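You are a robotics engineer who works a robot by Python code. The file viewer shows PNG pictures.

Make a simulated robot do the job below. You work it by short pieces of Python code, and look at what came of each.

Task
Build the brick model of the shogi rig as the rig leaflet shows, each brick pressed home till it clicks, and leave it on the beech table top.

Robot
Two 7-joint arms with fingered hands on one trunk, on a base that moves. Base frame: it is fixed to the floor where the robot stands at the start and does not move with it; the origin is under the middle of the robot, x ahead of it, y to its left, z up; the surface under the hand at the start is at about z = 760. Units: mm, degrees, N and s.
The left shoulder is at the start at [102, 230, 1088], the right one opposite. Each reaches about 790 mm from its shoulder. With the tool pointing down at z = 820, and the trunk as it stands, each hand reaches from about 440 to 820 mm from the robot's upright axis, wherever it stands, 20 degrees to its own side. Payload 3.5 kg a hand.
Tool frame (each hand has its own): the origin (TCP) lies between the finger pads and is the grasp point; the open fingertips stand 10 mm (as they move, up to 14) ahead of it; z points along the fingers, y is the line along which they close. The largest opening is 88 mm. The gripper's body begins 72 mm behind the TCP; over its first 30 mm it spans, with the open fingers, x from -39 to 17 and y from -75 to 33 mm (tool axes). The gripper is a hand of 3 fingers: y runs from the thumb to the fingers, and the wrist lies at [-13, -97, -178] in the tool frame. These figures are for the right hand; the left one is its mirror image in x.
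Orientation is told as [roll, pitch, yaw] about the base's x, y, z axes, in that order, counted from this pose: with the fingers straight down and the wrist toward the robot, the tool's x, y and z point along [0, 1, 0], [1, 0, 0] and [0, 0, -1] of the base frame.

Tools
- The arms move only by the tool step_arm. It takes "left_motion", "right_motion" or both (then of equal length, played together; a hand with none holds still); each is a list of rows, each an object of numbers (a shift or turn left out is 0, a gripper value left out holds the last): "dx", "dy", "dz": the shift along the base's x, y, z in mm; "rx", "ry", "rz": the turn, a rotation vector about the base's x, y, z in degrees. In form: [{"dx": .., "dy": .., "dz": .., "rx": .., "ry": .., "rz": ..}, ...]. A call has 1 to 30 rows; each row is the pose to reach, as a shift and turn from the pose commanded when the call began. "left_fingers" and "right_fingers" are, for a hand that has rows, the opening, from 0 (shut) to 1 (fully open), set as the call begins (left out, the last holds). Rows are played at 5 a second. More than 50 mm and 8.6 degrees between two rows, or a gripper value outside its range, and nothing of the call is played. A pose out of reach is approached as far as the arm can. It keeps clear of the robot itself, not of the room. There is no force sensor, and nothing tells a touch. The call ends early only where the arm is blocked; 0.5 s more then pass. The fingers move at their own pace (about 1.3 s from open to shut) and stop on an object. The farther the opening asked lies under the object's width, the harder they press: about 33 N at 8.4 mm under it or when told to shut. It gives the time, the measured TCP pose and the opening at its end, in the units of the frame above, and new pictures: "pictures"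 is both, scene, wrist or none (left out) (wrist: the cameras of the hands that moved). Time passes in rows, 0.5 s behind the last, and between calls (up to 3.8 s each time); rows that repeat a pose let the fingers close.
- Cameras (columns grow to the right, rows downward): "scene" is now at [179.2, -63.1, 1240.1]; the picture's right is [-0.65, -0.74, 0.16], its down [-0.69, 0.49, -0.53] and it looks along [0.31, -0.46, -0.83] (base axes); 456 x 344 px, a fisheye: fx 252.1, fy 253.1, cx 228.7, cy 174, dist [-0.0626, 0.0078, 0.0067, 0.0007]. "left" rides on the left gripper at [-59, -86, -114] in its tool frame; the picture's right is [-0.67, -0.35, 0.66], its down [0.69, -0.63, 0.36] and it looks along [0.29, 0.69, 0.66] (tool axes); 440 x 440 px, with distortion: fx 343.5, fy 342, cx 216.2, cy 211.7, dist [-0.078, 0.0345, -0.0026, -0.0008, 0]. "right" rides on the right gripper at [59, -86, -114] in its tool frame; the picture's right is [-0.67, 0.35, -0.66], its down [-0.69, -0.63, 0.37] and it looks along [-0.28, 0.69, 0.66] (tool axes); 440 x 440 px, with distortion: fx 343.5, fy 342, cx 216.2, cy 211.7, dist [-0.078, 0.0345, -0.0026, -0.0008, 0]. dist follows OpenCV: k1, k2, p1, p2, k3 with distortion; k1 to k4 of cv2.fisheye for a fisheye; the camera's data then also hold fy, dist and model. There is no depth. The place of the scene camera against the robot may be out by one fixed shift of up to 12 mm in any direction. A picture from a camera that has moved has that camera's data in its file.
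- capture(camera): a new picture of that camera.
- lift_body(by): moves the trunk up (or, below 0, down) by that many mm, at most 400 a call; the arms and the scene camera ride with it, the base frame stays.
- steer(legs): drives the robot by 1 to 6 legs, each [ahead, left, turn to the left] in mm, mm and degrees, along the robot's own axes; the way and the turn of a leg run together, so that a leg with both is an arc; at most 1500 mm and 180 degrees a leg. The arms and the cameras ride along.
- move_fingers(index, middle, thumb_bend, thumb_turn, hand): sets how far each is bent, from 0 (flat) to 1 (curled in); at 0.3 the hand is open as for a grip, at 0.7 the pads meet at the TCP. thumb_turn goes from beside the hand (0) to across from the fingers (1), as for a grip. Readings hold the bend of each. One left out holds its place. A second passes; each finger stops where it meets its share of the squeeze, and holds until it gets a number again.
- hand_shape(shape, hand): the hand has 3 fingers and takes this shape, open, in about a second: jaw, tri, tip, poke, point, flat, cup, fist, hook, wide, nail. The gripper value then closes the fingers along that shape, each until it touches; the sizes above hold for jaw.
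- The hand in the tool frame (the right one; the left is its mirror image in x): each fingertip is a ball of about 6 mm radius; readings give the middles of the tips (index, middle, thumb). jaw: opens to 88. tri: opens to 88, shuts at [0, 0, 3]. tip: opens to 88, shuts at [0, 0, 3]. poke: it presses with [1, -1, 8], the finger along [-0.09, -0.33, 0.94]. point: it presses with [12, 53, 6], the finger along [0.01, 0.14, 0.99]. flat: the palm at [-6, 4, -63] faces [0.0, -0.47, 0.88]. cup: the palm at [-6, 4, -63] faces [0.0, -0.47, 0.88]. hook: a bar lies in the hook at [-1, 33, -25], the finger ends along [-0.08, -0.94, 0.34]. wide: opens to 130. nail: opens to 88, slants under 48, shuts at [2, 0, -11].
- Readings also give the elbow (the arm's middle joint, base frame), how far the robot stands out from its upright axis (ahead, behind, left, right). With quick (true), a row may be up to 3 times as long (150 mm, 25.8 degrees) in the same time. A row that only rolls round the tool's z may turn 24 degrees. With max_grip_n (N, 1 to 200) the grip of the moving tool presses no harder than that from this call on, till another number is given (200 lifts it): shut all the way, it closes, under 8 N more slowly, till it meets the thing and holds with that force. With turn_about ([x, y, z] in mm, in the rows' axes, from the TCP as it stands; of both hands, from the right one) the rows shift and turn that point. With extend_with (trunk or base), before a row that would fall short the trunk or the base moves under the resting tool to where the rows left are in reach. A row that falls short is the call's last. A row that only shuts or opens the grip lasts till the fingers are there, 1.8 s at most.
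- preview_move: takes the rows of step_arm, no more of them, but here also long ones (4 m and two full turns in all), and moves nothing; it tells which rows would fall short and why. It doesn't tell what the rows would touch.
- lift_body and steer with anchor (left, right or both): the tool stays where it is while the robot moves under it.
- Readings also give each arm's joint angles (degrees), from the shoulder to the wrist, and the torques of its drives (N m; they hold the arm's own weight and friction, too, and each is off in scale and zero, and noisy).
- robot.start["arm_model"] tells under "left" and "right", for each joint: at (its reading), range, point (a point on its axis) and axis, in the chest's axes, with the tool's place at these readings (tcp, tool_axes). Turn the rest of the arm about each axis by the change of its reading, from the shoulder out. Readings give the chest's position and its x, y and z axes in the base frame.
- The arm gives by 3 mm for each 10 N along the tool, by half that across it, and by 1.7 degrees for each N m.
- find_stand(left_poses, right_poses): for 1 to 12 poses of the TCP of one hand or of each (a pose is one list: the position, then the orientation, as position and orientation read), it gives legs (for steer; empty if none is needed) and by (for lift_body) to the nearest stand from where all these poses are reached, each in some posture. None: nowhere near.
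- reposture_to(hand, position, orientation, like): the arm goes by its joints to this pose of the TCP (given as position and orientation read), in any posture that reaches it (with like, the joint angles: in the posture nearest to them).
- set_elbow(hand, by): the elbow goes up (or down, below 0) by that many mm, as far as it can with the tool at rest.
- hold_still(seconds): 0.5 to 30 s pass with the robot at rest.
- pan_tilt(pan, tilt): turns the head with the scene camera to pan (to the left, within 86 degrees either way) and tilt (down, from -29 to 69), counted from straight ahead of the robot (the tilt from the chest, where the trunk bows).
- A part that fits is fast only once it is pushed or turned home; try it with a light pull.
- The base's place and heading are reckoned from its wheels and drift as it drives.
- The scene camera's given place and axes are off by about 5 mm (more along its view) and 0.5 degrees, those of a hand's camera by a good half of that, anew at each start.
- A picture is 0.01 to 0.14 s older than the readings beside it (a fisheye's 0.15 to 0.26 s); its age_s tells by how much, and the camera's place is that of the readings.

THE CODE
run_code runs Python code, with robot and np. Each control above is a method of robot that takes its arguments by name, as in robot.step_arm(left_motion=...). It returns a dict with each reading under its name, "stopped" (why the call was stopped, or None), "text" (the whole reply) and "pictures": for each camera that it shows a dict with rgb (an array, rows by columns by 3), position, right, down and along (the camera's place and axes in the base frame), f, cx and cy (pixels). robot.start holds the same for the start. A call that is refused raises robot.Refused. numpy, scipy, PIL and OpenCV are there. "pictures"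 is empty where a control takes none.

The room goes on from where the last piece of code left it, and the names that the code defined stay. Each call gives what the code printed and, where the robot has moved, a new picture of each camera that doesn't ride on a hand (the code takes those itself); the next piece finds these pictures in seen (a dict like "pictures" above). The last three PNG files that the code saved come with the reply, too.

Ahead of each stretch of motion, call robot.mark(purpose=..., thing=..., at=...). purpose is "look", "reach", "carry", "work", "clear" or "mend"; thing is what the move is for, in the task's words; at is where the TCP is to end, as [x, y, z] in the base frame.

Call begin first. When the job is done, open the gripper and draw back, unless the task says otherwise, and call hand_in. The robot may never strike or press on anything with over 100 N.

Request:
begin()

```text
The code runs in /workdir/runs/start0.
t: 0.0
left_position: [535.1, -67.2, 1161.6]
left_orientation: [0.1, 0.0, 0.2]
left_grip_width: 87.6
left_shape: jaw
left_bend: [0.3, 0.3, 0.3, 0.97]
left_fingertips: [[-5.1, 48.4, 1.9], [8.7, 49.8, 3.1], [-0.1, -50.4, -0.1]]
left_joint angles: [140.5, 32.5, -80.0, 73.7, 126.1, -108.8, 106.9]
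left_joint torques: [12.78, 5.81, 3.8, -3.89, -0.18, -0.07, 0.05]
left_elbow: [340.9, 214.0, 1274.5]
right_position: [311.3, -465.9, 993.8]
right_orientation: [0.1, 0.0, 0.1]
right_grip_width: 87.5
right_shape: jaw
right_bend: [0.3, 0.3, 0.3, 0.97]
right_fingertips: [[5.1, 48.9, 2.1], [-9.5, 50.0, 3.5], [-0.1, -49.9, 1.3]]
right_joint angles: [-61.9, 70.2, 88.9, 130.6, 120.9, -76.3, 33.9]
right_joint torques: [-1.93, 2.5, 5.07, -1.29, 0.13, 0.34, -0.01]
right_elbow: [-67.6, -504.9, 1109.7]
trunk travel left (down, up): [-150.0, 305.0]
robot x, y, heading: [0.8, -2.9, -0.2]
stands out: [598.0, 234.0, 294.0, 573.0]
chest position: [46.7, -2.3, 1066.7]
chest axes: [[0.9697, 0.0005, -0.2443], [0.0, 1.0, 0.0019], [0.2443, -0.0018, 0.9697]]
head pan, tilt: [-42.2, 46.8]
at 0 s; pictures: scene
```

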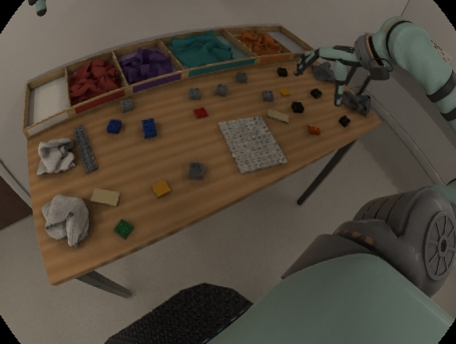

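```python
import numpy as np, cv2, json
from PIL import Image
s=robot.start
print(s.keys())
print(s['text'])
print({k:v for k,v in s['pictures']['scene'].items() if k!='rgb'})
print(json.dumps(s['arm_model'],default=str)[:3000])
def save(rgb,name,scale=3,crop=None):
    im=Image.fromarray(np.asarray(rgb).astype(np.uint8))
    if crop: im=im.crop(crop)
    im=im.resize((int(im.width*scale),int(im.height*scale)),Image.LANCZOS)
    im.save(name)
save(s['pictures']['scene']['rgb'],'s0.png',3)
r=robot.capture(camera='right'); print(r.keys()); save(r['pictures']['right']['rgb'],'r0.png',2)
print({k:v for k,v in r['pictures']['right'].items() if k!='rgb'})
l=robot.capture(camera='left'); save(l['pictures']['left']['rgb'],'l0.png',2)
print({k:v for k,v in l['pictures']['left'].items() if k!='rgb'})
```

```text
dict_keys(['stopped', 'text', 't', 'left_position', 'left_orientation', 'left_grip_width', 'left_shape', 'left_bend', 'left_fingertips', 'left_joint angles', 'left_joint torques', 'left_elbow', 'right_position', 'right_orientation', 'right_grip_width', 'right_shape', 'right_bend', 'right_fingertips', 'right_joint angles', 'right_joint torques', 'right_elbow', 'trunk travel left (down, up)', 'robot x, y, heading', 'stands out', 'chest position', 'chest axes', 'head pan, tilt', 'pictures', 'arm_model'])
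t: 0.0
left_position: [535.1, -67.2, 1161.6]
left_orientation: [0.1, 0.0, 0.2]
left_grip_width: 87.6
left_shape: jaw
left_bend: [0.3, 0.3, 0.3, 0.97]
left_fingertips: [[-5.1, 48.4, 1.9], [8.7, 49.8, 3.1], [-0.1, -50.4, -0.1]]
left_joint angles: [140.5, 32.5, -80.0, 73.7, 126.1, -108.8, 106.9]
left_joint torques: [12.78, 5.81, 3.8, -3.89, -0.18, -0.07, 0.05]
left_elbow: [340.9, 214.0, 1274.5]
right_position: [311.3, -465.9, 993.8]
right_orientation: [0.1, 0.0, 0.1]
right_grip_width: 87.5
right_shape: jaw
right_bend: [0.3, 0.3, 0.3, 0.97]
right_fingertips: [[5.1, 48.9, 2.1], [-9.5, 50.0, 3.5], [-0.1, -49.9, 1.3]]
right_joint angles: [-61.9, 70.2, 88.9, 130.6, 120.9, -76.3, 33.9]
right_joint torques: [-1.93, 2.5, 5.07, -1.29, 0.13, 0.34, -0.01]
right_elbow: [-67.6, -504.9, 1109.7]
trunk travel left (down, up): [-150.0, 305.0]
robot x, y, heading: [0.8, -2.9, -0.2]
stands out: [598.0, 234.0, 294.0, 573.0]
chest position: [46.7, -2.3, 1066.7]
chest axes: [[0.9697, 0.0005, -0.2443], [0.0, 1.0, 0.0019], [0.2443, -0.0018, 0.9697]]
head pan, tilt: [-42.2, 46.8]
{'position': array([ 179.2,  -63.1, 1240.1]), 'right': array([-0.6514, -0.7411,  0.1628]), 'down': array([-0.6907,  0.4905, -0.5313]), 'along': array([ 0.3139, -0.4585, -0.8314]), 'f': 252.1, 'cx': 228.7, 'cy': 174.0, 'fy': 253.1, 'dist': array([-0.0626,  0.0078,  0.0067,  0.0007]), 'model': 'fisheye', 'age_s': 0.181}
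{"left": {"at": [140.45, 32.49, -79.97, 73.74, 126.08, -108.77, 106.89], "range": [[-66.0, 170.0], [-23.0, 147.0], [-147.0, 147.0], [2.0, 144.0], [-164.0, 164.0], [-164.0, 164.0], [-172.0, 172.0]], "point": [[37.0, 175.0, 0.4], [49.7, 232.0, 34.0], [105.0, 235.0, 105.4], [234.9, 213.2, 272.4], [270.0, 135.3, 316.1], [309.0, -49.4, 362.5], [351.9, -49.5, 328.1]], "axis": [[0.0003, -0.9559, -0.2938], [-0.7728, -0.1867, 0.6066], [-0.6121, -0.0334, -0.7901], [0.7902, 0.0129, -0.6127], [-0.2008, 0.9501, -0.2389], [-0.9087, 0.2504, -0.3342], [-0.7801, 0.0018, 0.6257]], "slides": [false, false, false, false, false, false, false], "tcp": [446.7, -62.5, 214.1], "tool_axes": [[-0.0002, 1.0, -0.0031], [0.9692, 0.0009, 0.2464], [0.2464, -0.0029, -0.9692]]}, "right": {"at": [-61.94, 70.17, 88.95, 130.62, 120.93, -76.35, 33.9], "range": [[-66.0, 170.0], [-23.0, 147.0], [-147.0, 147.0], [2.0, 144.0], [-164.0, 164.0], [-164.0, 164.0], [-172.0, 172.0]], "point": [[36.9, -171.0, 1.0], [19.3, -235.3, 11.1], [-28.8, -311.7, 8.0], [-120.3, -503.7, 15.9], [-37.5, -513.1, 63.4], [134.8, -475.1, 145.1], [177.7, -475.2, 110.6]], "axis": [[-0.0012, -0.9548, 0.2972], [-0.4724, 0.2625, 0.8414], [-0.5316, -0.8463, -0.0345], [-0.4595, 0.254, 0.8511], [0.8862, 0.1956, 0.42], [0.6921, -0.7188, 0.0652], [0.7794, -0.0021, -0.6265]], "slides": [false, false, false, false, false, false, false], "tcp": [272.4, -462.9, -3.6], "tool_axes": [[0.0004, 1.0, -0.0029], [0.9694, 0.0004, 0.2455], [0.2455, -0.0029, -0.9694]]}}
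dict_keys(['stopped', 'text', 'taken', 'pictures'])
{'position': array([ 226.4, -407.5, 1109.4]), 'right': array([ 0.3506, -0.6698,  0.6546]), 'down': array([-0.6294, -0.6861, -0.365 ]), 'along': array([ 0.6936, -0.284 , -0.6621]), 'f': 343.5, 'cx': 216.2, 'cy': 211.7, 'fy': 342.0, 'dist': array([-0.078 ,  0.0345, -0.0026, -0.0008,  0.    ]), 'model': 'radial', 'age_s': 0.032}
{'position': array([ 448.2, -125.6, 1276.9]), 'right': array([-0.3479, -0.6704, -0.6553]), 'down': array([-0.6304,  0.6847, -0.3658]), 'along': array([ 0.6939,  0.2858, -0.6609]), 'f': 343.5, 'cx': 216.2, 'cy': 211.7, 'fy': 342.0, 'dist': array([-0.078 ,  0.0345, -0.0026, -0.0008,  0.    ]), 'model': 'radial', 'age_s': 0.028}
at 0 s; pictures: s0.png, r0.png, l0.png
```

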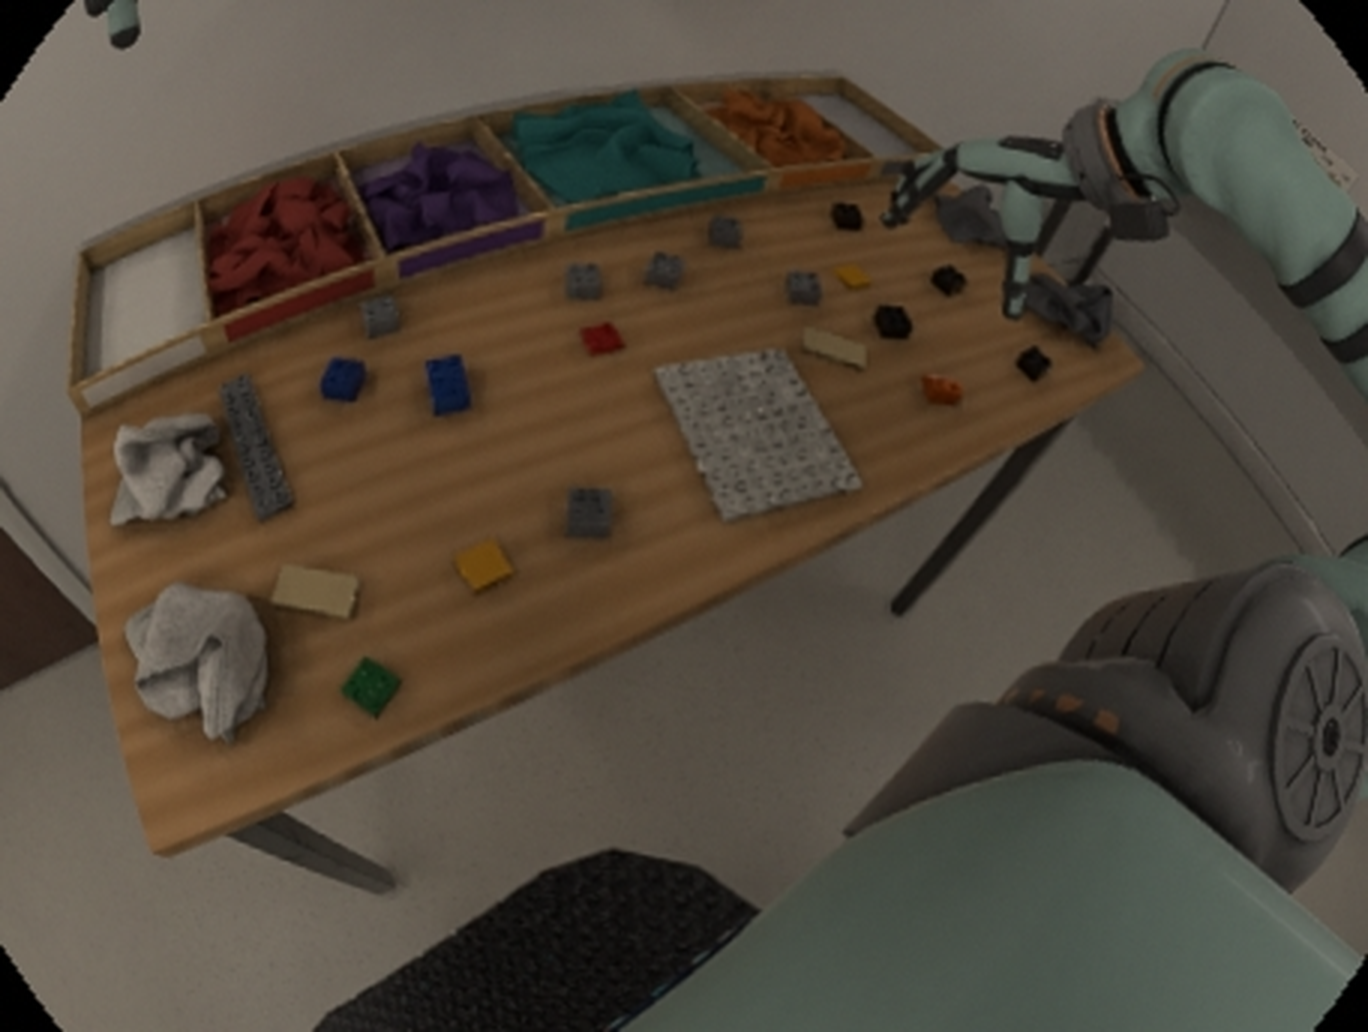

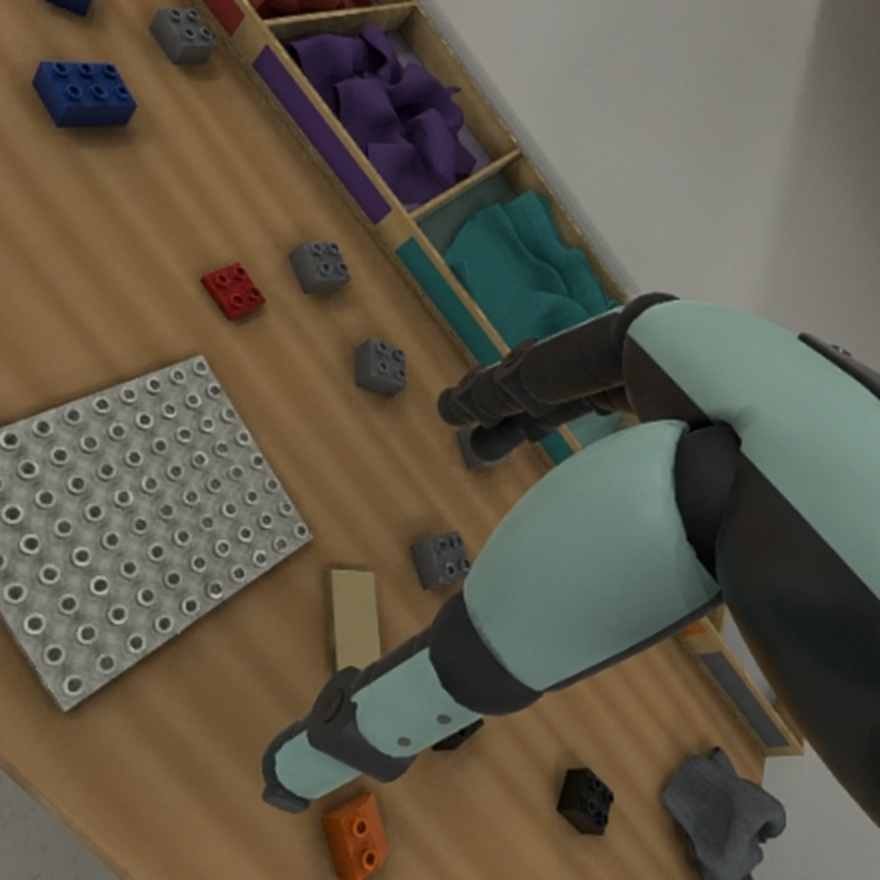

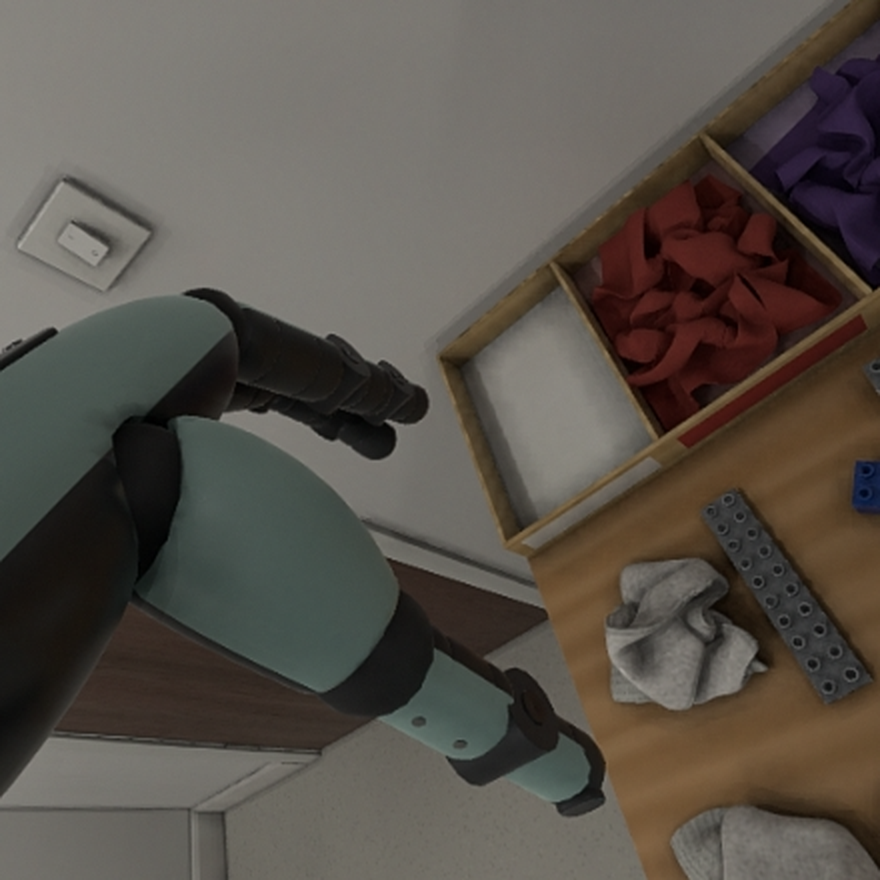

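```python
def project(cam,P):
    P=np.asarray(P,float); sh=P.shape[:-1]; P=P.reshape(-1,3)
    R=np.array([cam['right'],cam['down'],cam['along']])
    X=(P-np.array(cam['position']))@R.T
    d=np.array(cam['dist'])
    if cam['model']=='fisheye':
        r=np.hypot(X[:,0],X[:,1]); th=np.arctan2(r,X[:,2])
        td=th*(1+d[0]*th**2+d[1]*th**4+d[2]*th**6+d[3]*th**8)
        u=td*X[:,0]/np.maximum(r,1e-9); v=td*X[:,1]/np.maximum(r,1e-9)
        bad=th>1.45
    else:
        z=np.where(X[:,2]>1,X[:,2],1); x=X[:,0]/z;y=X[:,1]/z;r2=x*x+y*y
        k=1+d[0]*r2+d[1]*r2**2+d[4]*r2**3
        u=x*k+2*d[2]*x*y+d[3]*(r2+2*x*x); v=y*k+d[2]*(r2+2*y*y)+2*d[3]*x*y
        bad=(X[:,2]<=1)|(r2>1.5)
    uv=np.stack([cam['f']*u+cam['cx'],cam['fy']*v+cam['cy']],-1)
    uv[bad]=-1e4
    return uv.reshape(sh+(2,))
def ray(cam,uv):
    uv=np.asarray(uv,float).reshape(-1,1,2)
    K=np.array([[cam['f'],0,cam['cx']],[0,cam['fy'],cam['cy']],[0,0,1]])
    if cam['model']=='fisheye':
        n=cv2.fisheye.undistortPoints(uv,K,np.array(cam['dist']).reshape(4,1))
    else:
        n=cv2.undistortPointsIter(uv,K,np.array(cam['dist']),None,None,(3,50,1e-9))
    n=n.reshape(-1,2); d=np.c_[n,np.ones(len(n))]
    R=np.array([cam['right'],cam['down'],cam['along']])
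    d=d@R
    return d/np.linalg.norm(d,axis=1,keepdims=True)
def onz(cam,uv,z):
    d=ray(cam,uv); p=np.array(cam['position'])
    return p+d*((z-p[2])/d[:,2])[:,None]
def ortho(cam,z,xr,yr,res=1.0,grid=50,gain=1.3):
    # picture: up = +x, right = -y
    xs=np.arange(xr[1],xr[0],-res); ys=np.arange(yr[1],yr[0],-res)
    X,Y=np.meshgrid(xs,ys,indexing='ij')
    uv=project(cam,np.stack([X,Y,np.full_like(X,z)],-1)).astype(np.float32)
    im=cv2.remap(np.asarray(cam['rgb']),uv[...,0],uv[...,1],cv2.INTER_CUBIC)
    im=np.clip(im.astype(float)*gain,0,255).astype(np.uint8)
    if grid:
        for x in np.arange(np.ceil(xr[0]/grid)*grid,xr[1],grid):
            r=int(round((xr[1]-x)/res)); cv2.line(im,(0,r),(8,r),(255,255,0),1); cv2.putText(im,str(int(x)),(10,r+4),0,0.4,(255,255,0),1)
            for y in np.arange(np.ceil(yr[0]/grid)*grid,yr[1],grid):
                c=int(round((yr[1]-y)/res)); cv2.drawMarker(im,(c,r),(0,255,255),0,5,1)
        for y in np.arange(np.ceil(yr[0]/grid)*grid,yr[1],grid):
            c=int(round((yr[1]-y)/res)); cv2.putText(im,str(int(y)),(c-15,12),0,0.4,(255,255,0),1)
    return im
S0=s['pictures']['scene']; R0=r['pictures']['right']; L0=l['pictures']['left']
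Image.fromarray(ortho(S0,760,(150,950),(-1050,150),0.9)).save('o.png')
save(S0['rgb'],'c.png',8,(380,0,456,100))
Image.fromarray(ortho(R0,760,(150,950),(-1050,150),0.9)).save('o2.png')
```

```text
at 0 s; pictures: o.png, c.png, o2.png
```

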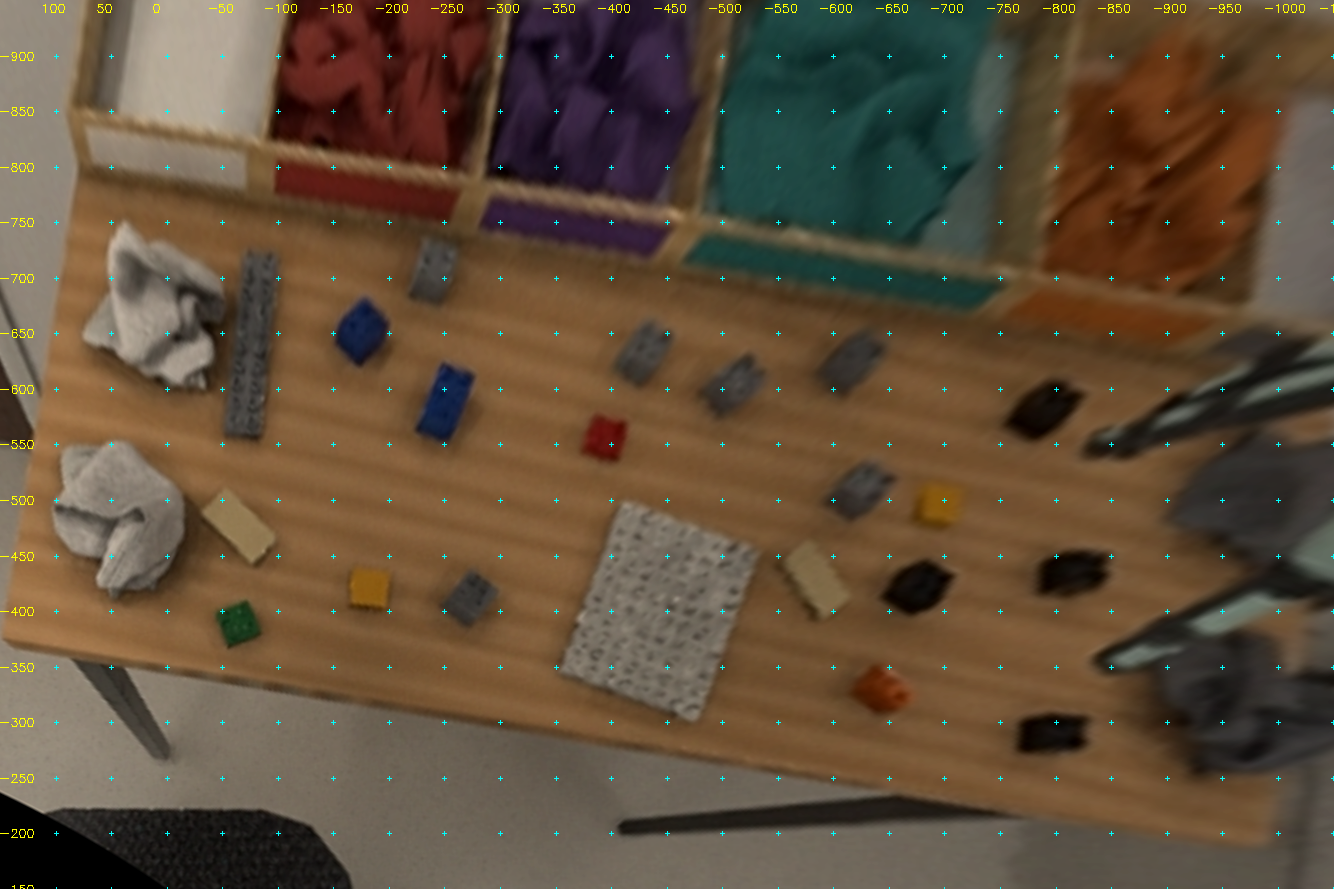

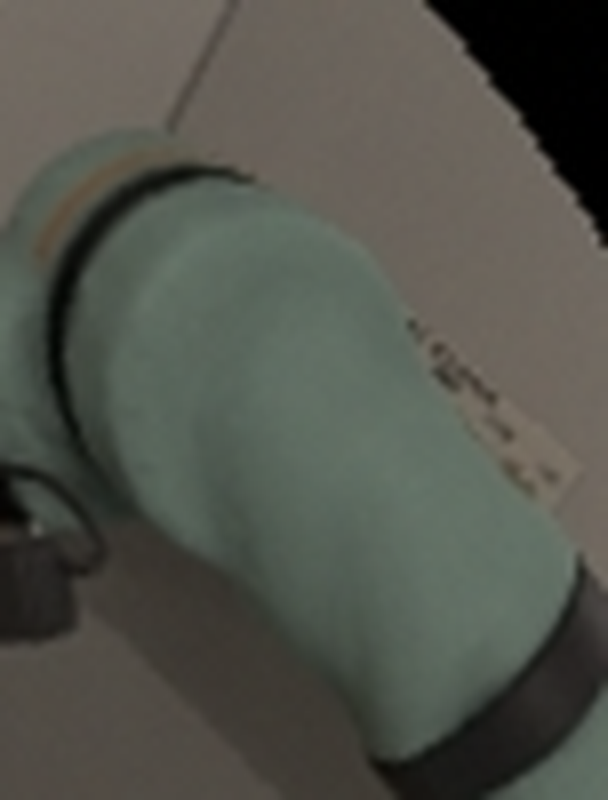

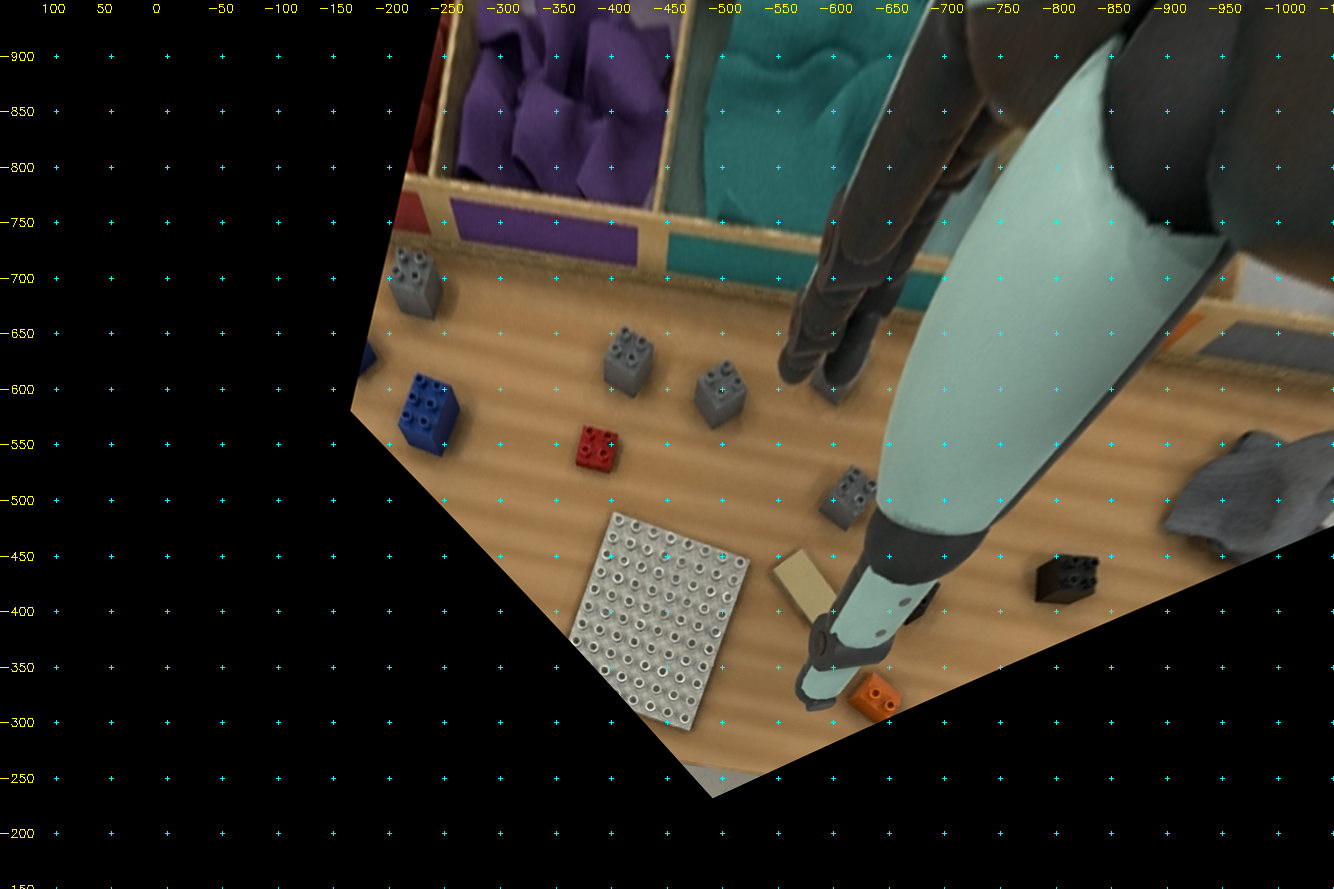

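```python
print(ray(S0,[[440,52]]))
robot.mark(purpose="look",thing="rig leaflet",at=[311,-466,994])
a=robot.pan_tilt(pan=-80,tilt=15)
S1=a['pictures']['scene']; print({k:v for k,v in S1.items() if k!='rgb'})
save(S1['rgb'],'s1.png',3)
```

```text
[[-0.02185153 -0.9954204  -0.09306308]]
{'position': array([ 146.5, -109.2, 1306.5]), 'right': array([-0.9546, -0.1763,  0.2402]), 'down': array([-0.2802,  0.2574, -0.9248]), 'along': array([ 0.1012, -0.9501, -0.2951]), 'f': 252.1, 'cx': 228.7, 'cy': 174.0, 'fy': 253.1, 'dist': array([-0.0626,  0.0078,  0.0067,  0.0007]), 'model': 'fisheye', 'age_s': 0.184}
at 1 s; pictures: scene, s1.png
```

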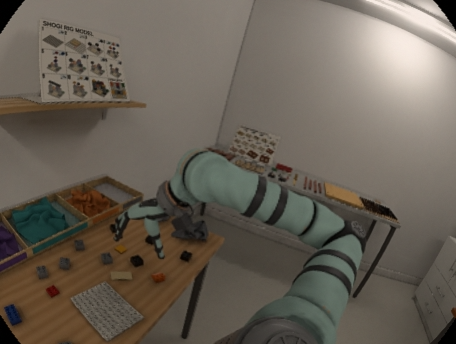

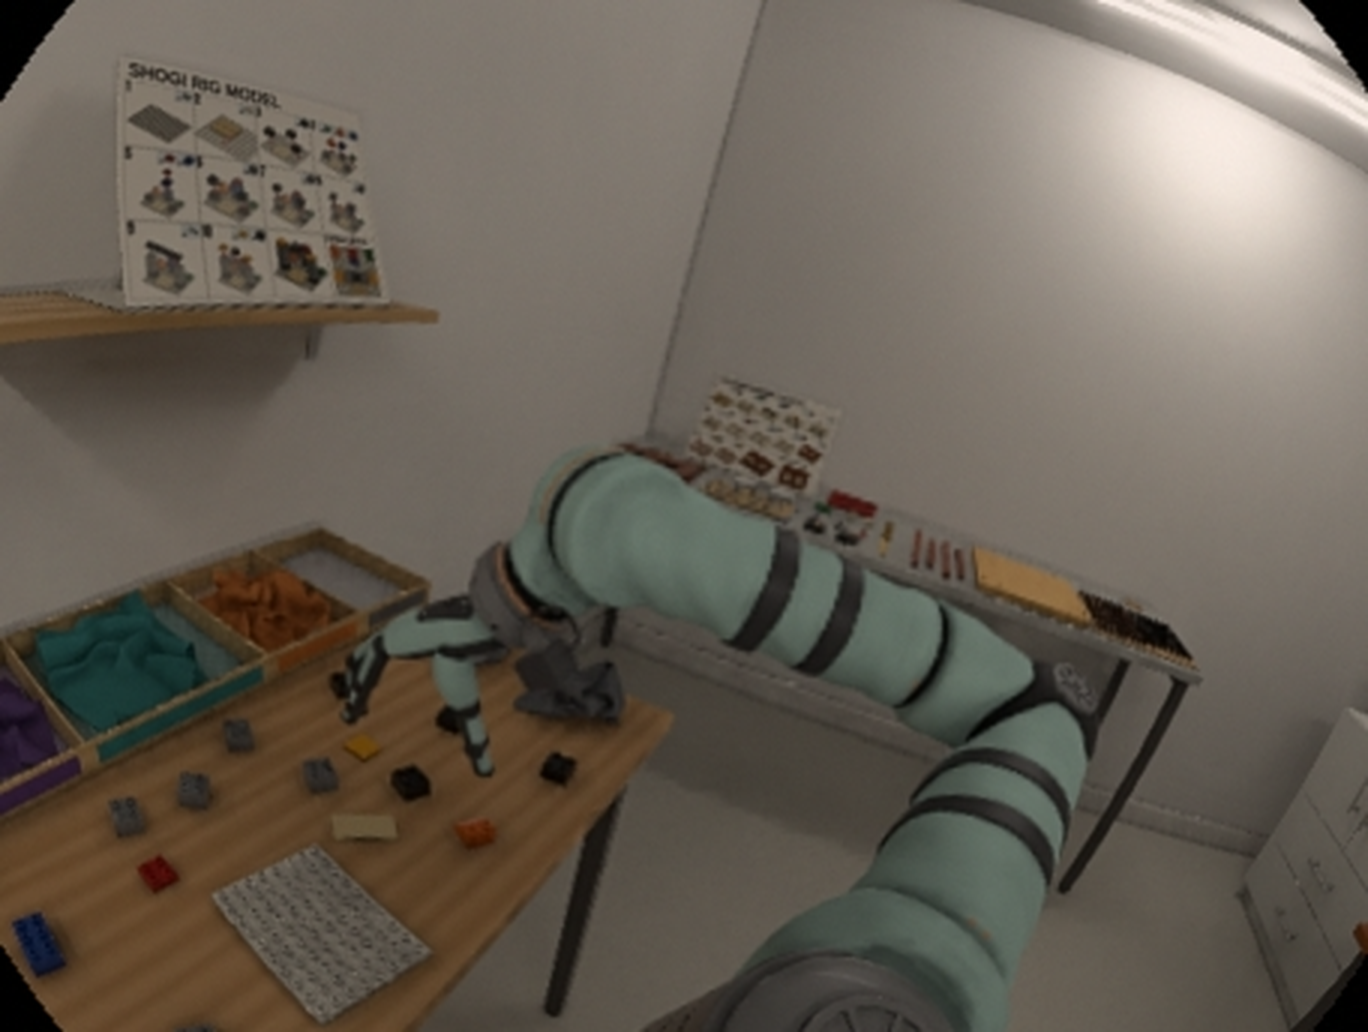

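```python
print(onz(S1,np.array([[1066,888],[555,1015],[1240,893],[1310,1030],[610,645]])/3,0).round())
print(ray(S1,np.array([[122,58],[360,113],[385,300],[128,305],[437,318],[0,335],[1360,940]])/3).round(3))
print(onz(S0,np.array([[392,888],[897,612]])/3,0).round())
print(onz(S0,np.array([[88,247],[845,78],[160,853],[1142,367]])/3,760).round())
print(onz(S0,np.array([[88,247],[845,78]])/3,810).round())
Image.fromarray(ortho(S1,0,(-1500,1000),(-2500,0),2.5,grid=250)).save('o.png')
save(S1['rgb'],'c.png',8,(20,10,150,130))
```

```text
[[-1097. -1794.     0.]
 [  244.  -960.     0.]
 [-1972. -1875.     0.]
 [-1960. -1164.     0.]
 [  569. -2574.     0.]]
[[ 0.831 -0.526  0.183]
 [ 0.608 -0.779  0.149]
 [ 0.538 -0.838 -0.089]
 [ 0.795 -0.595 -0.121]
 [ 0.474 -0.875 -0.102]
 [ 0.885 -0.439 -0.154]
 [-0.811 -0.441 -0.384]]
[[ 404.  105.    0.]
 [ 238. -957.    0.]]
[[ 1117.    30.   760.]
 [  899. -1185.   760.]
 [  372.   142.   760.]
 [  189.  -981.   760.]]
[[ 1020.    20.   810.]
 [  824. -1069.   810.]]
at 1 s; pictures: o.png, c.png
```

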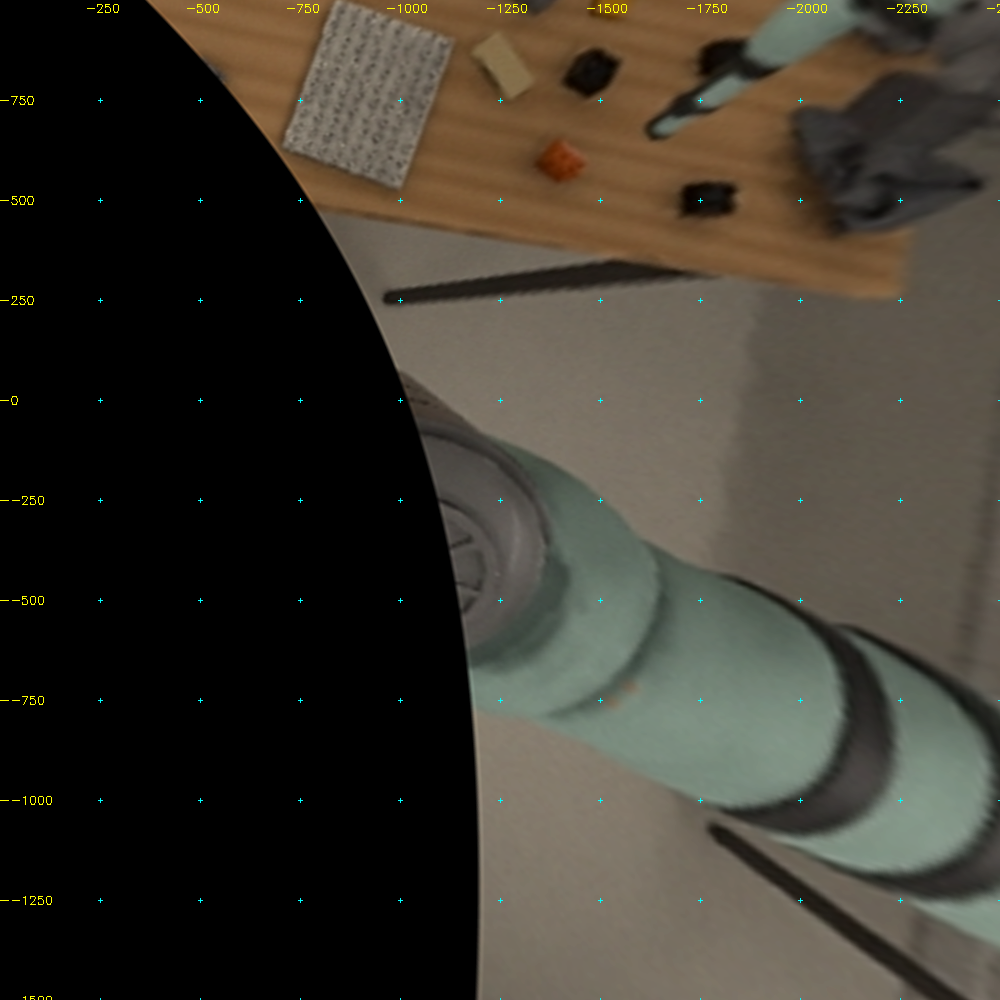

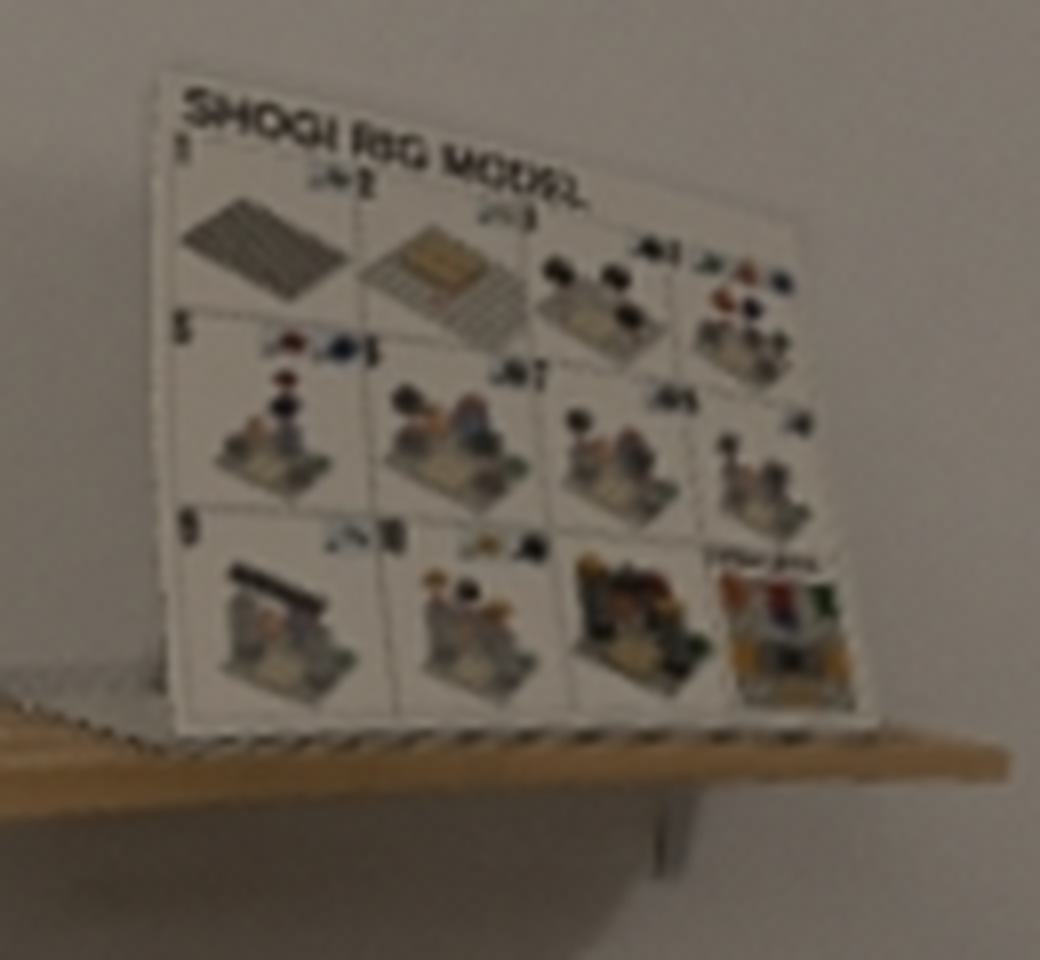

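```python
robot.mark(purpose="reach",thing="baseplate and bricks on the beech table top",at=[134,-849,994])
a=robot.steer(legs=[[-73,-347,-9.1]])
print(a['text'])
robot.mark(purpose="look",thing="rig leaflet",at=[134,-849,994])
a=robot.pan_tilt(pan=-15,tilt=8)
S2=a['pictures']['scene']; print({k:v for k,v in S2.items() if k!='rgb'})
save(S2['rgb'],'s1.png',3)
```

```text
t: 4.3
left_position: [417.2, -496.0, 1163.0]
left_orientation: [0.1, 0.1, -9.2]
left_grip_width: 87.6
left_shape: jaw
left_bend: [0.3, 0.3, 0.3, 0.97]
left_fingertips: [[-5.1, 48.4, 1.9], [8.7, 49.8, 3.1], [-0.1, -50.4, -0.1]]
left_joint angles: [140.4, 32.6, -80.0, 73.8, 126.1, -108.8, 106.8]
left_joint torques: [12.46, 6.04, 3.83, -3.74, -0.14, -0.06, 0.02]
left_elbow: [271.5, -190.2, 1275.1]
right_position: [132.5, -853.9, 993.3]
right_orientation: [0.2, 0.3, -9.3]
right_grip_width: 87.6
right_shape: jaw
right_bend: [0.3, 0.3, 0.3, 0.97]
right_fingertips: [[5.1, 48.9, 2.1], [-9.5, 50.0, 3.5], [-0.1, -49.9, 1.3]]
right_joint angles: [-62.0, 70.3, 89.0, 130.6, 121.0, -76.4, 34.0]
right_joint torques: [-2.24, 2.62, 4.99, -1.03, 0.12, 0.32, -0.01]
right_elbow: [-243.5, -833.3, 1111.4]
trunk travel left (down, up): [-150.0, 305.0]
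robot x, y, heading: [-95.0, -341.3, -9.2]
stands out: [599.0, 237.0, 294.0, 573.0]
chest position: [-55.0, -354.2, 1067.8]
chest axes: [[0.9571, -0.1558, -0.2444], [0.1611, 0.9869, 0.0018], [0.2409, -0.0411, 0.9697]]
head pan, tilt: [-79.9, 15.1]
{'position': array([ 124.4, -411.4, 1298.6]), 'right': array([-0.4027, -0.9133,  0.0613]), 'down': array([-0.3626,  0.0977, -0.9268]), 'along': array([ 0.8404, -0.3955, -0.3705]), 'f': 252.1, 'cx': 228.7, 'cy': 174.0, 'fy': 253.1, 'dist': array([-0.0626,  0.0078,  0.0067,  0.0007]), 'model': 'fisheye', 'age_s': 0.177}
at 6 s; pictures: scene, s1.png
```

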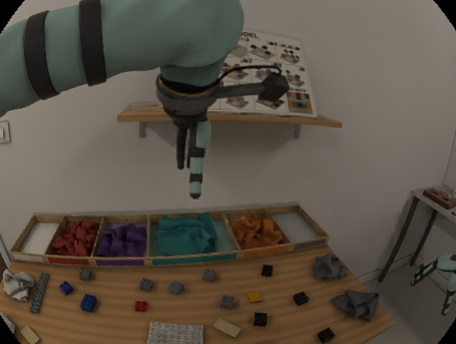

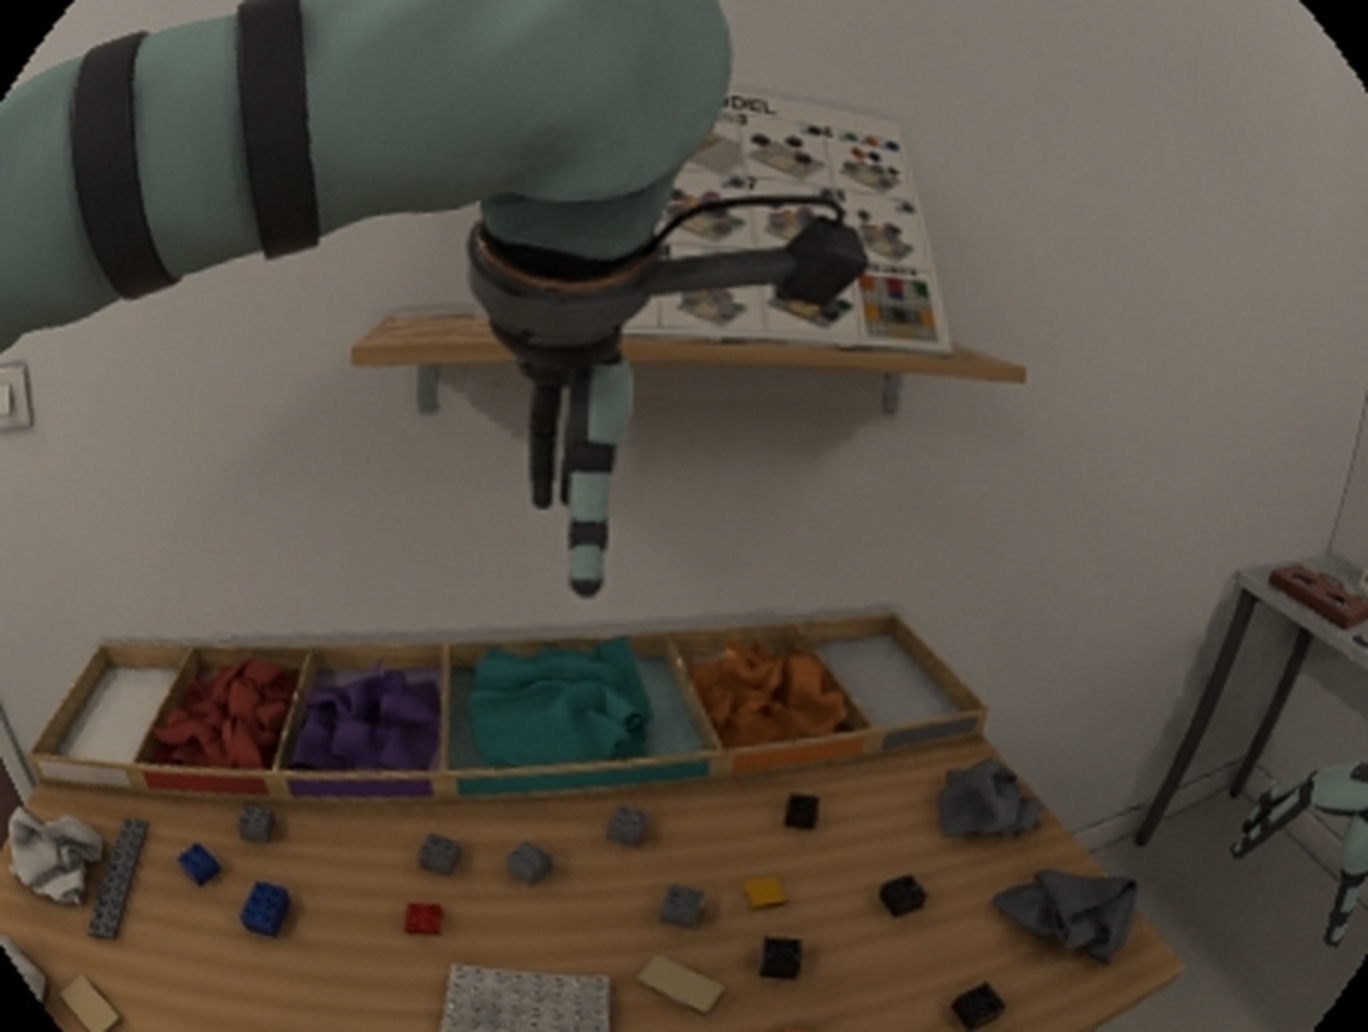

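```python
from scipy.spatial.transform import Rotation as Rot
from scipy.optimize import least_squares
def tri(obs):
    A=np.zeros((3,3));b=np.zeros(3);L=[]
    for cam,uv in obs:
        d=ray(cam,[uv])[0];p=np.array(cam['position']);M=np.eye(3)-np.outer(d,d);A+=M;b+=M@p;L.append((M,p))
    x=np.linalg.solve(A,b); return x,[round(float(np.linalg.norm(M@(x-p))),1) for M,p in L]
for u1,u2 in [((360,113),(897,110)),((385,300),(950,350)),((437,312),(1025,370)),((280,104),(775,108)),((322,530),(897,617))]:
    print(tri([(S1,np.array(u1)/3),(S2,np.array(u2)/3)]))
RB=np.array([[0,1,0],[1,0,0],[0,0,-1.]]).T
def ori2R(o): return Rot.from_euler('xyz',o,degrees=True).as_matrix()@RB
def R2ori(R): return Rot.from_matrix(R@RB.T).as_euler('xyz',degrees=True)
AM=robot.start['arm_model']
def fk(hand,q,st,full=False):
    m=AM[hand]; R=np.eye(3);t=np.zeros(3); pts=[]
    for i in range(7):
        ax=np.array(m['axis'][i]);ax=ax/np.linalg.norm(ax);p=np.array(m['point'][i])
        pts.append(R@p+t)
        Ri=Rot.from_rotvec(ax*np.radians(q[i]-m['at'][i])).as_matrix()
        t=R@(p-Ri@p)+t; R=R@Ri
    C=np.array(st['chest axes']).T; c=np.array(st['chest position'])
    P=C@(R@np.array(m['tcp'])+t)+c; Rt=C@R@np.array(m['tool_axes']).T
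    if full: return P,Rt,np.array([C@p+c for p in pts])
    return P,Rt
ST=a
for h in('left','right'):
    P,R,pts=fk(h,a[h+'_joint angles'],a,True); print(P.round(1),R2ori(R).round(1),a[h+'_position'],a[h+'_orientation']);print(pts.round())
def ik(hand,P,R,q0,st,w=0.02):
    m=AM[hand];rg=np.array(m['range']);q0=np.clip(q0,rg[:,0]+3.1,rg[:,1]-3.1)
    def f(q):
        p,r=fk(hand,q,st); return np.r_[p-P,Rot.from_matrix(r@R.T).as_rotvec()*300,w*(q-q0)]
    o=least_squares(f,q0,bounds=(rg[:,0]+3,rg[:,1]-3))
    return o.x,np.linalg.norm(o.fun[:3]),np.degrees(np.linalg.norm(o.fun[3:6])/300)
```

```text
(array([ 817.05277536, -969.64369101, 1474.48193251]), [3.4, 3.4])
(array([ 706.03625714, -980.83357446, 1210.92645794]), [3.4, 3.4])
(array([  666.91542343, -1066.29817749,  1200.31226388]), [2.8, 2.8])
(array([ 843.19593821, -822.90253026, 1453.69731119]), [1.2, 1.2])
(array([  846.93196607, -1100.35178468,   799.0319598 ]), [4.7, 4.7])
[ 413.9 -494.  1166.4] [-0.1 -0.1 -9.2] [416.9, -496.3, 1163.1] [0.1, 0.1, -9.2]
[[   9. -187. 1059.]
 [  38. -134. 1089.]
 [ 109. -143. 1145.]
 [ 270. -191. 1275.]
 [ 301. -276. 1309.]
 [ 320. -466. 1344.]
 [ 353. -471. 1300.]]
[ 130.2 -853.7  997.1] [-0.  -0.  -9.3] [132.3, -854.1, 993.2] [0.1, 0.1, -9.2]
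[[ -47. -529. 1059.]
 [ -72. -590. 1073.]
 [-131. -658. 1082.]
 [-247. -833. 1112.]
 [-158. -857. 1138.]
 [  33. -850. 1175.]
 [  65. -856. 1131.]]
at 6 s; pictures: none, as the robot has not moved
```

```python
nT=np.array([0.987,-0.161,0]);tT=np.array([0.161,0.987,0])
TRc=np.array([817,-970,1474.]);BRc=np.array([706,-981,1211.])
LU=-tT; LV=(BRc-TRc);LV-=LU*(LV@LU);LH=np.linalg.norm(LV);LV/=LH; LN=np.cross(LV,LU); print(LN,LH)
def onplane(cam,uv,p0,n):
    d=ray(cam,uv);p=np.array(cam['position']);return p+d*(((p0-p)@n)/(d@n))[:,None]
c=onplane(S1,np.array([[122,58],[128,305],[360,113],[385,300]])/3,TRc,LN);print(c.round(), (c-TRc)@LU,(c-TRc)@LV)
CAMT={'right':dict(p=np.array([59,-86,-114.])),'left':dict(p=np.array([-59,-86,-114.]))}
for h,c0 in(('right',R0),('left',L0)):
    Rt=ori2R(s[h+'_orientation']); Rc=np.array([c0['right'],c0['down'],c0['along']]).T
    CAMT[h]['R']=Rt.T@Rc; CAMT[h]['p2']=Rt.T@(c0['position']-np.array(s[h+'_position'])); print(CAMT[h])
def camat(hand,P,R):
    c=dict(R0 if hand=='right' else L0); Rc=R@CAMT[hand]['R']
    c.update(position=P+R@CAMT[hand]['p'],right=Rc[:,0],down=Rc[:,1],along=Rc[:,2]);return c
HP=np.array([[5,56,9],[-9,56,9],[0,-57,9],[0,62,-40],[0,40,-80],[59,-86,-114],[-13,-97,-178]],float)
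def lookpose(target,campos,px,roll):
    dl=np.array([(px[0]-216.2)/343.5,(px[1]-211.7)/342,1]);dl/=np.linalg.norm(dl);dt=CAMT['right']['R']@dl
    dw=target-campos;dw/=np.linalg.norm(dw)
    Rb=ori2R([0,0,-9.2]);v=Rb@dt;ax=np.cross(v,dw);ang=np.arctan2(np.linalg.norm(ax),v@dw)
    R=Rot.from_rotvec(dw*np.radians(roll)).as_matrix()@Rot.from_rotvec(ax/np.linalg.norm(ax)*ang).as_matrix()@Rb
    return campos-R@CAMT['right']['p'],R
LC=TRc-LU*195+LV*142
q0=np.array(ST['right_joint angles'])
for dist in(360,240):
  for roll in(-90,-60,-30,0,30,60):
    cp=LC+dist*(LN*0.6-nT*0.41)
    P,R=lookpose(LC,cp,(150,150),roll); q,e,ea=ik('right',P,R,q0,ST)
    hp=P+HP@R.T
    print(dist,roll,P.round(),R2ori(R).round(),q.round(),round(e,1),round(ea,1),'clear',((hp-TRc)@LN).min().round(),hp[:,2].min().round(),(hp@nT).max().round())
```

```text
[-0.91328316  0.14897527  0.3792232 ] 284.2283875562372
[[ 879. -573. 1468.]
 [ 772. -578. 1212.]
 [ 816. -967. 1471.]
 [ 707. -982. 1214.]] [-401.84999448 -380.08949064   -2.68585486   29.42799894] [  6.20083341 283.55713125   3.55327075 280.79681843]
{'p': array([  59.,  -86., -114.]), 'R': array([[-0.66926738, -0.68563645, -0.28636527],
       [ 0.34943045, -0.63059651,  0.69310327],
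       [-0.65576909,  0.36380389,  0.66160121]]), 'p2': array([  58.74976022,  -84.79794351, -115.49763829])}
{'p': array([ -59.,  -86., -114.]), 'R': array([[-0.67032421,  0.68625685,  0.28222218],
       [-0.35023801, -0.62800611,  0.6948934 ],
       [ 0.65413106,  0.3669983 ,  0.66139358]]), 'p2': array([ -57.89498175,  -87.10332462, -115.40122152])}
360 -90 [ 599. -758. 1445.] [-80.  11.  36.] [-38. 144.  90.  66.  86. -54. -39.] 123.4 12.7 clear 173.0 1425.0 760.0
360 -60 [ 591. -782. 1428.] [-58.  -9.  30.] [-38. 144.  90.  61.  93. -56. -16.] 116.1 12.4 clear 173.0 1414.0 759.0
360 -30 [ 582. -793. 1401.] [-32. -24.  15.] [-39. 144.  90.  57. 100. -57.   8.] 101.0 11.0 clear 171.0 1370.0 755.0
360 0 [ 576. -788. 1371.] [ -0. -31.  -7.] [-41. 144.  90.  55. 106. -55.  32.] 80.4 8.6 clear 167.0 1334.0 749.0
360 30 [ 573. -770. 1347.] [ 33. -26. -30.] [-44. 144.  90.  55. 110. -52.  58.] 58.3 5.8 clear 162.0 1316.0 742.0
360 60 [ 575. -742. 1336.] [ 60. -12. -46.] [-46. 144.  90.  59. 107. -46.  89.] 40.4 3.4 clear 158.0 1320.0 737.0
240 -90 [ 713. -777. 1418.] [-80.  11.  36.] [-46. 144.  90.  64.  79. -40. -42.] 194.7 16.3 clear 56.0 1397.0 876.0
240 -60 [ 705. -800. 1400.] [-58.  -9.  30.] [-47. 144.  90.  61.  86. -41. -18.] 186.5 16.5 clear 56.0 1387.0 875.0
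240 -30 [ 697. -811. 1373.] [-32. -24.  15.] [-48. 144.  90.  58.  92. -41.   6.] 172.0 15.4 clear 54.0 1343.0 871.0
240 0 [ 690. -807. 1344.] [ -0. -31.  -7.] [-50. 144.  90.  56.  98. -39.  31.] 154.0 13.3 clear 50.0 1307.0 864.0
240 30 [ 688. -789. 1320.] [ 33. -26. -30.] [-53. 144.  90.  57. 101. -36.  58.] 136.4 10.6 clear 45.0 1288.0 858.0
240 60 [ 689. -761. 1308.] [ 60. -12. -46.] [-55. 144.  90.  60.  97. -32.  90.] 124.6 7.8 clear 40.0 1292.0 853.0
at 6 s; pictures: none, as the robot has not moved
```

```python
rng=np.random.default_rng(0)
def ikall(hand,P,R,st,n=12):
    rg=np.array(AM[hand]['range']);out=[]
    for i in range(n):
        q,e,ea=ik(hand,P,R,rng.uniform(rg[:,0],rg[:,1])*0.8+rg.mean(1)*0.2,st,w=0.005)
        out.append((e+ea*5,q))
    out.sort(key=lambda x:x[0]);return out
for dist in(360,260):
    cp=LC+dist*(LN*0.6-nT*0.41)
    P,R=lookpose(LC,cp,(150,150),20)
    print(P.round(),R2ori(R).round())
    for e,q in ikall('right',P,R,ST)[:8]: print(round(e,1),q.round(),fk('right',q,ST,True)[2][3].round())
    print(robot.find_stand(right_poses=[list(P)+list(R2ori(R))])['text'])
print('work')
for e,q in ikall('right',np.array([400,-440,800.]),ori2R([0,0,-9]),ST,16): print(round(e,1),q.round(),fk('right',q,ST,True)[2][3].round())
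```

```text
[ 574. -777. 1354.] [ 22. -29. -23.]
3.8 [138.  48. -89.  11. 129. -69.  27.] [ 183. -689. 1271.]
3.8 [136.  48. -70.  11. 111. -71.  29.] [ 184. -689. 1271.]
3.8 [ 136.   48.  -66.   11. -112.   72.  169.] [ 184. -689. 1271.]
3.8 [139.  37.  93.  11. -46. -74.  17.] [ 183. -689. 1271.]
3.8 [136.  48. -63.  11. 105. -72.  29.] [ 184. -689. 1271.]
3.8 [136.  48. -63.  11. 105. -72.  29.] [ 184. -689. 1271.]
25.9 [ 141.   61.  -98.   39.  -90.   59. -169.] [ 145. -745. 1275.]
25.9 [ 141.   61.  -98.   39.  -90.   59. -169.] [ 145. -745. 1275.]
legs: [[150.0, -75.0, 0.0]]
by: 100.0
[ 669. -793. 1332.] [ 22. -29. -23.]
79.0 [ 126.   41.   -8.   10. -161.   61.  169.] [ 207. -686. 1240.]
79.0 [131.  45. -91.  11. 127. -53.  24.] [ 209. -686. 1238.]
79.0 [131.  45. -91.  11. 127. -53.  24.] [ 209. -686. 1238.]
79.0 [131.  45. -87.  11. 123. -54.  24.] [ 209. -686. 1238.]
79.0 [131.  45. -87.  11. 123. -54.  24.] [ 209. -686. 1238.]
79.0 [131.  34.  86.  11. 109.  60. 160.] [ 209. -686. 1238.]
79.1 [131.  34.  89.  11. -41. -60.  12.] [ 209. -686. 1238.]
79.1 [131.  34.  87.  11. -40. -60.  12.] [ 209. -686. 1238.]
legs: [[225.0, -75.0, 0.0], [0.0, 0.0, 15.0]]
by: 0.0
work
0.0 [  40.   -9.  -21.  108.   26. -127.   70.] [  99. -537.  801.]
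0.0 [  55.   18.  -42.  109.  143.  131. -169.] [ 168. -659.  853.]
0.0 [ 136.   22. -134.  110. -136.   49.  -58.] [ 236. -574. 1222.]
0.0 [  78.   34.  -68.  110.   71. -113.  124.] [ 224. -714.  968.]
0.0 [  83.   36.  -74.  110.   72. -108.  126.] [ 233. -716.  995.]
0.0 [ 99.  38. -92. 111.  73. -93. 132.] [ 248. -704. 1070.]
0.0 [  80.   35.  -71.  110.   71. -111.  125.] [ 228. -715.  980.]
0.0 [  36.  -20.  -14.  108.   12. -119.   55.] [  77. -486.  806.]
0.0 [  36.  -20.  -14.  108.   12. -119.   55.] [  77. -486.  806.]
0.0 [  36.  -20.  -14.  108.   12. -119.   55.] [  77. -486.  806.]
0.0 [  36.  -20.  -14.  108.   12. -119.   55.] [  77. -486.  806.]
204.6 [-63. 144.  70. 128.  64. -56. 116.] [ 109. -812. 1171.]
219.1 [128. -20. 144.  75.  80.  60. 126.] [ 221. -428. 1110.]
250.9 [  55.   29.  -24.   92. -161.  100.  169.] [ 165. -721.  879.]
250.9 [  55.   29.  -24.   92. -161.  100.  169.] [ 165. -721.  879.]
552.3 [ -62.  144.  138.  141. -161. -161. -169.] [  95. -806. 1204.]
at 6 s; pictures: scene
```

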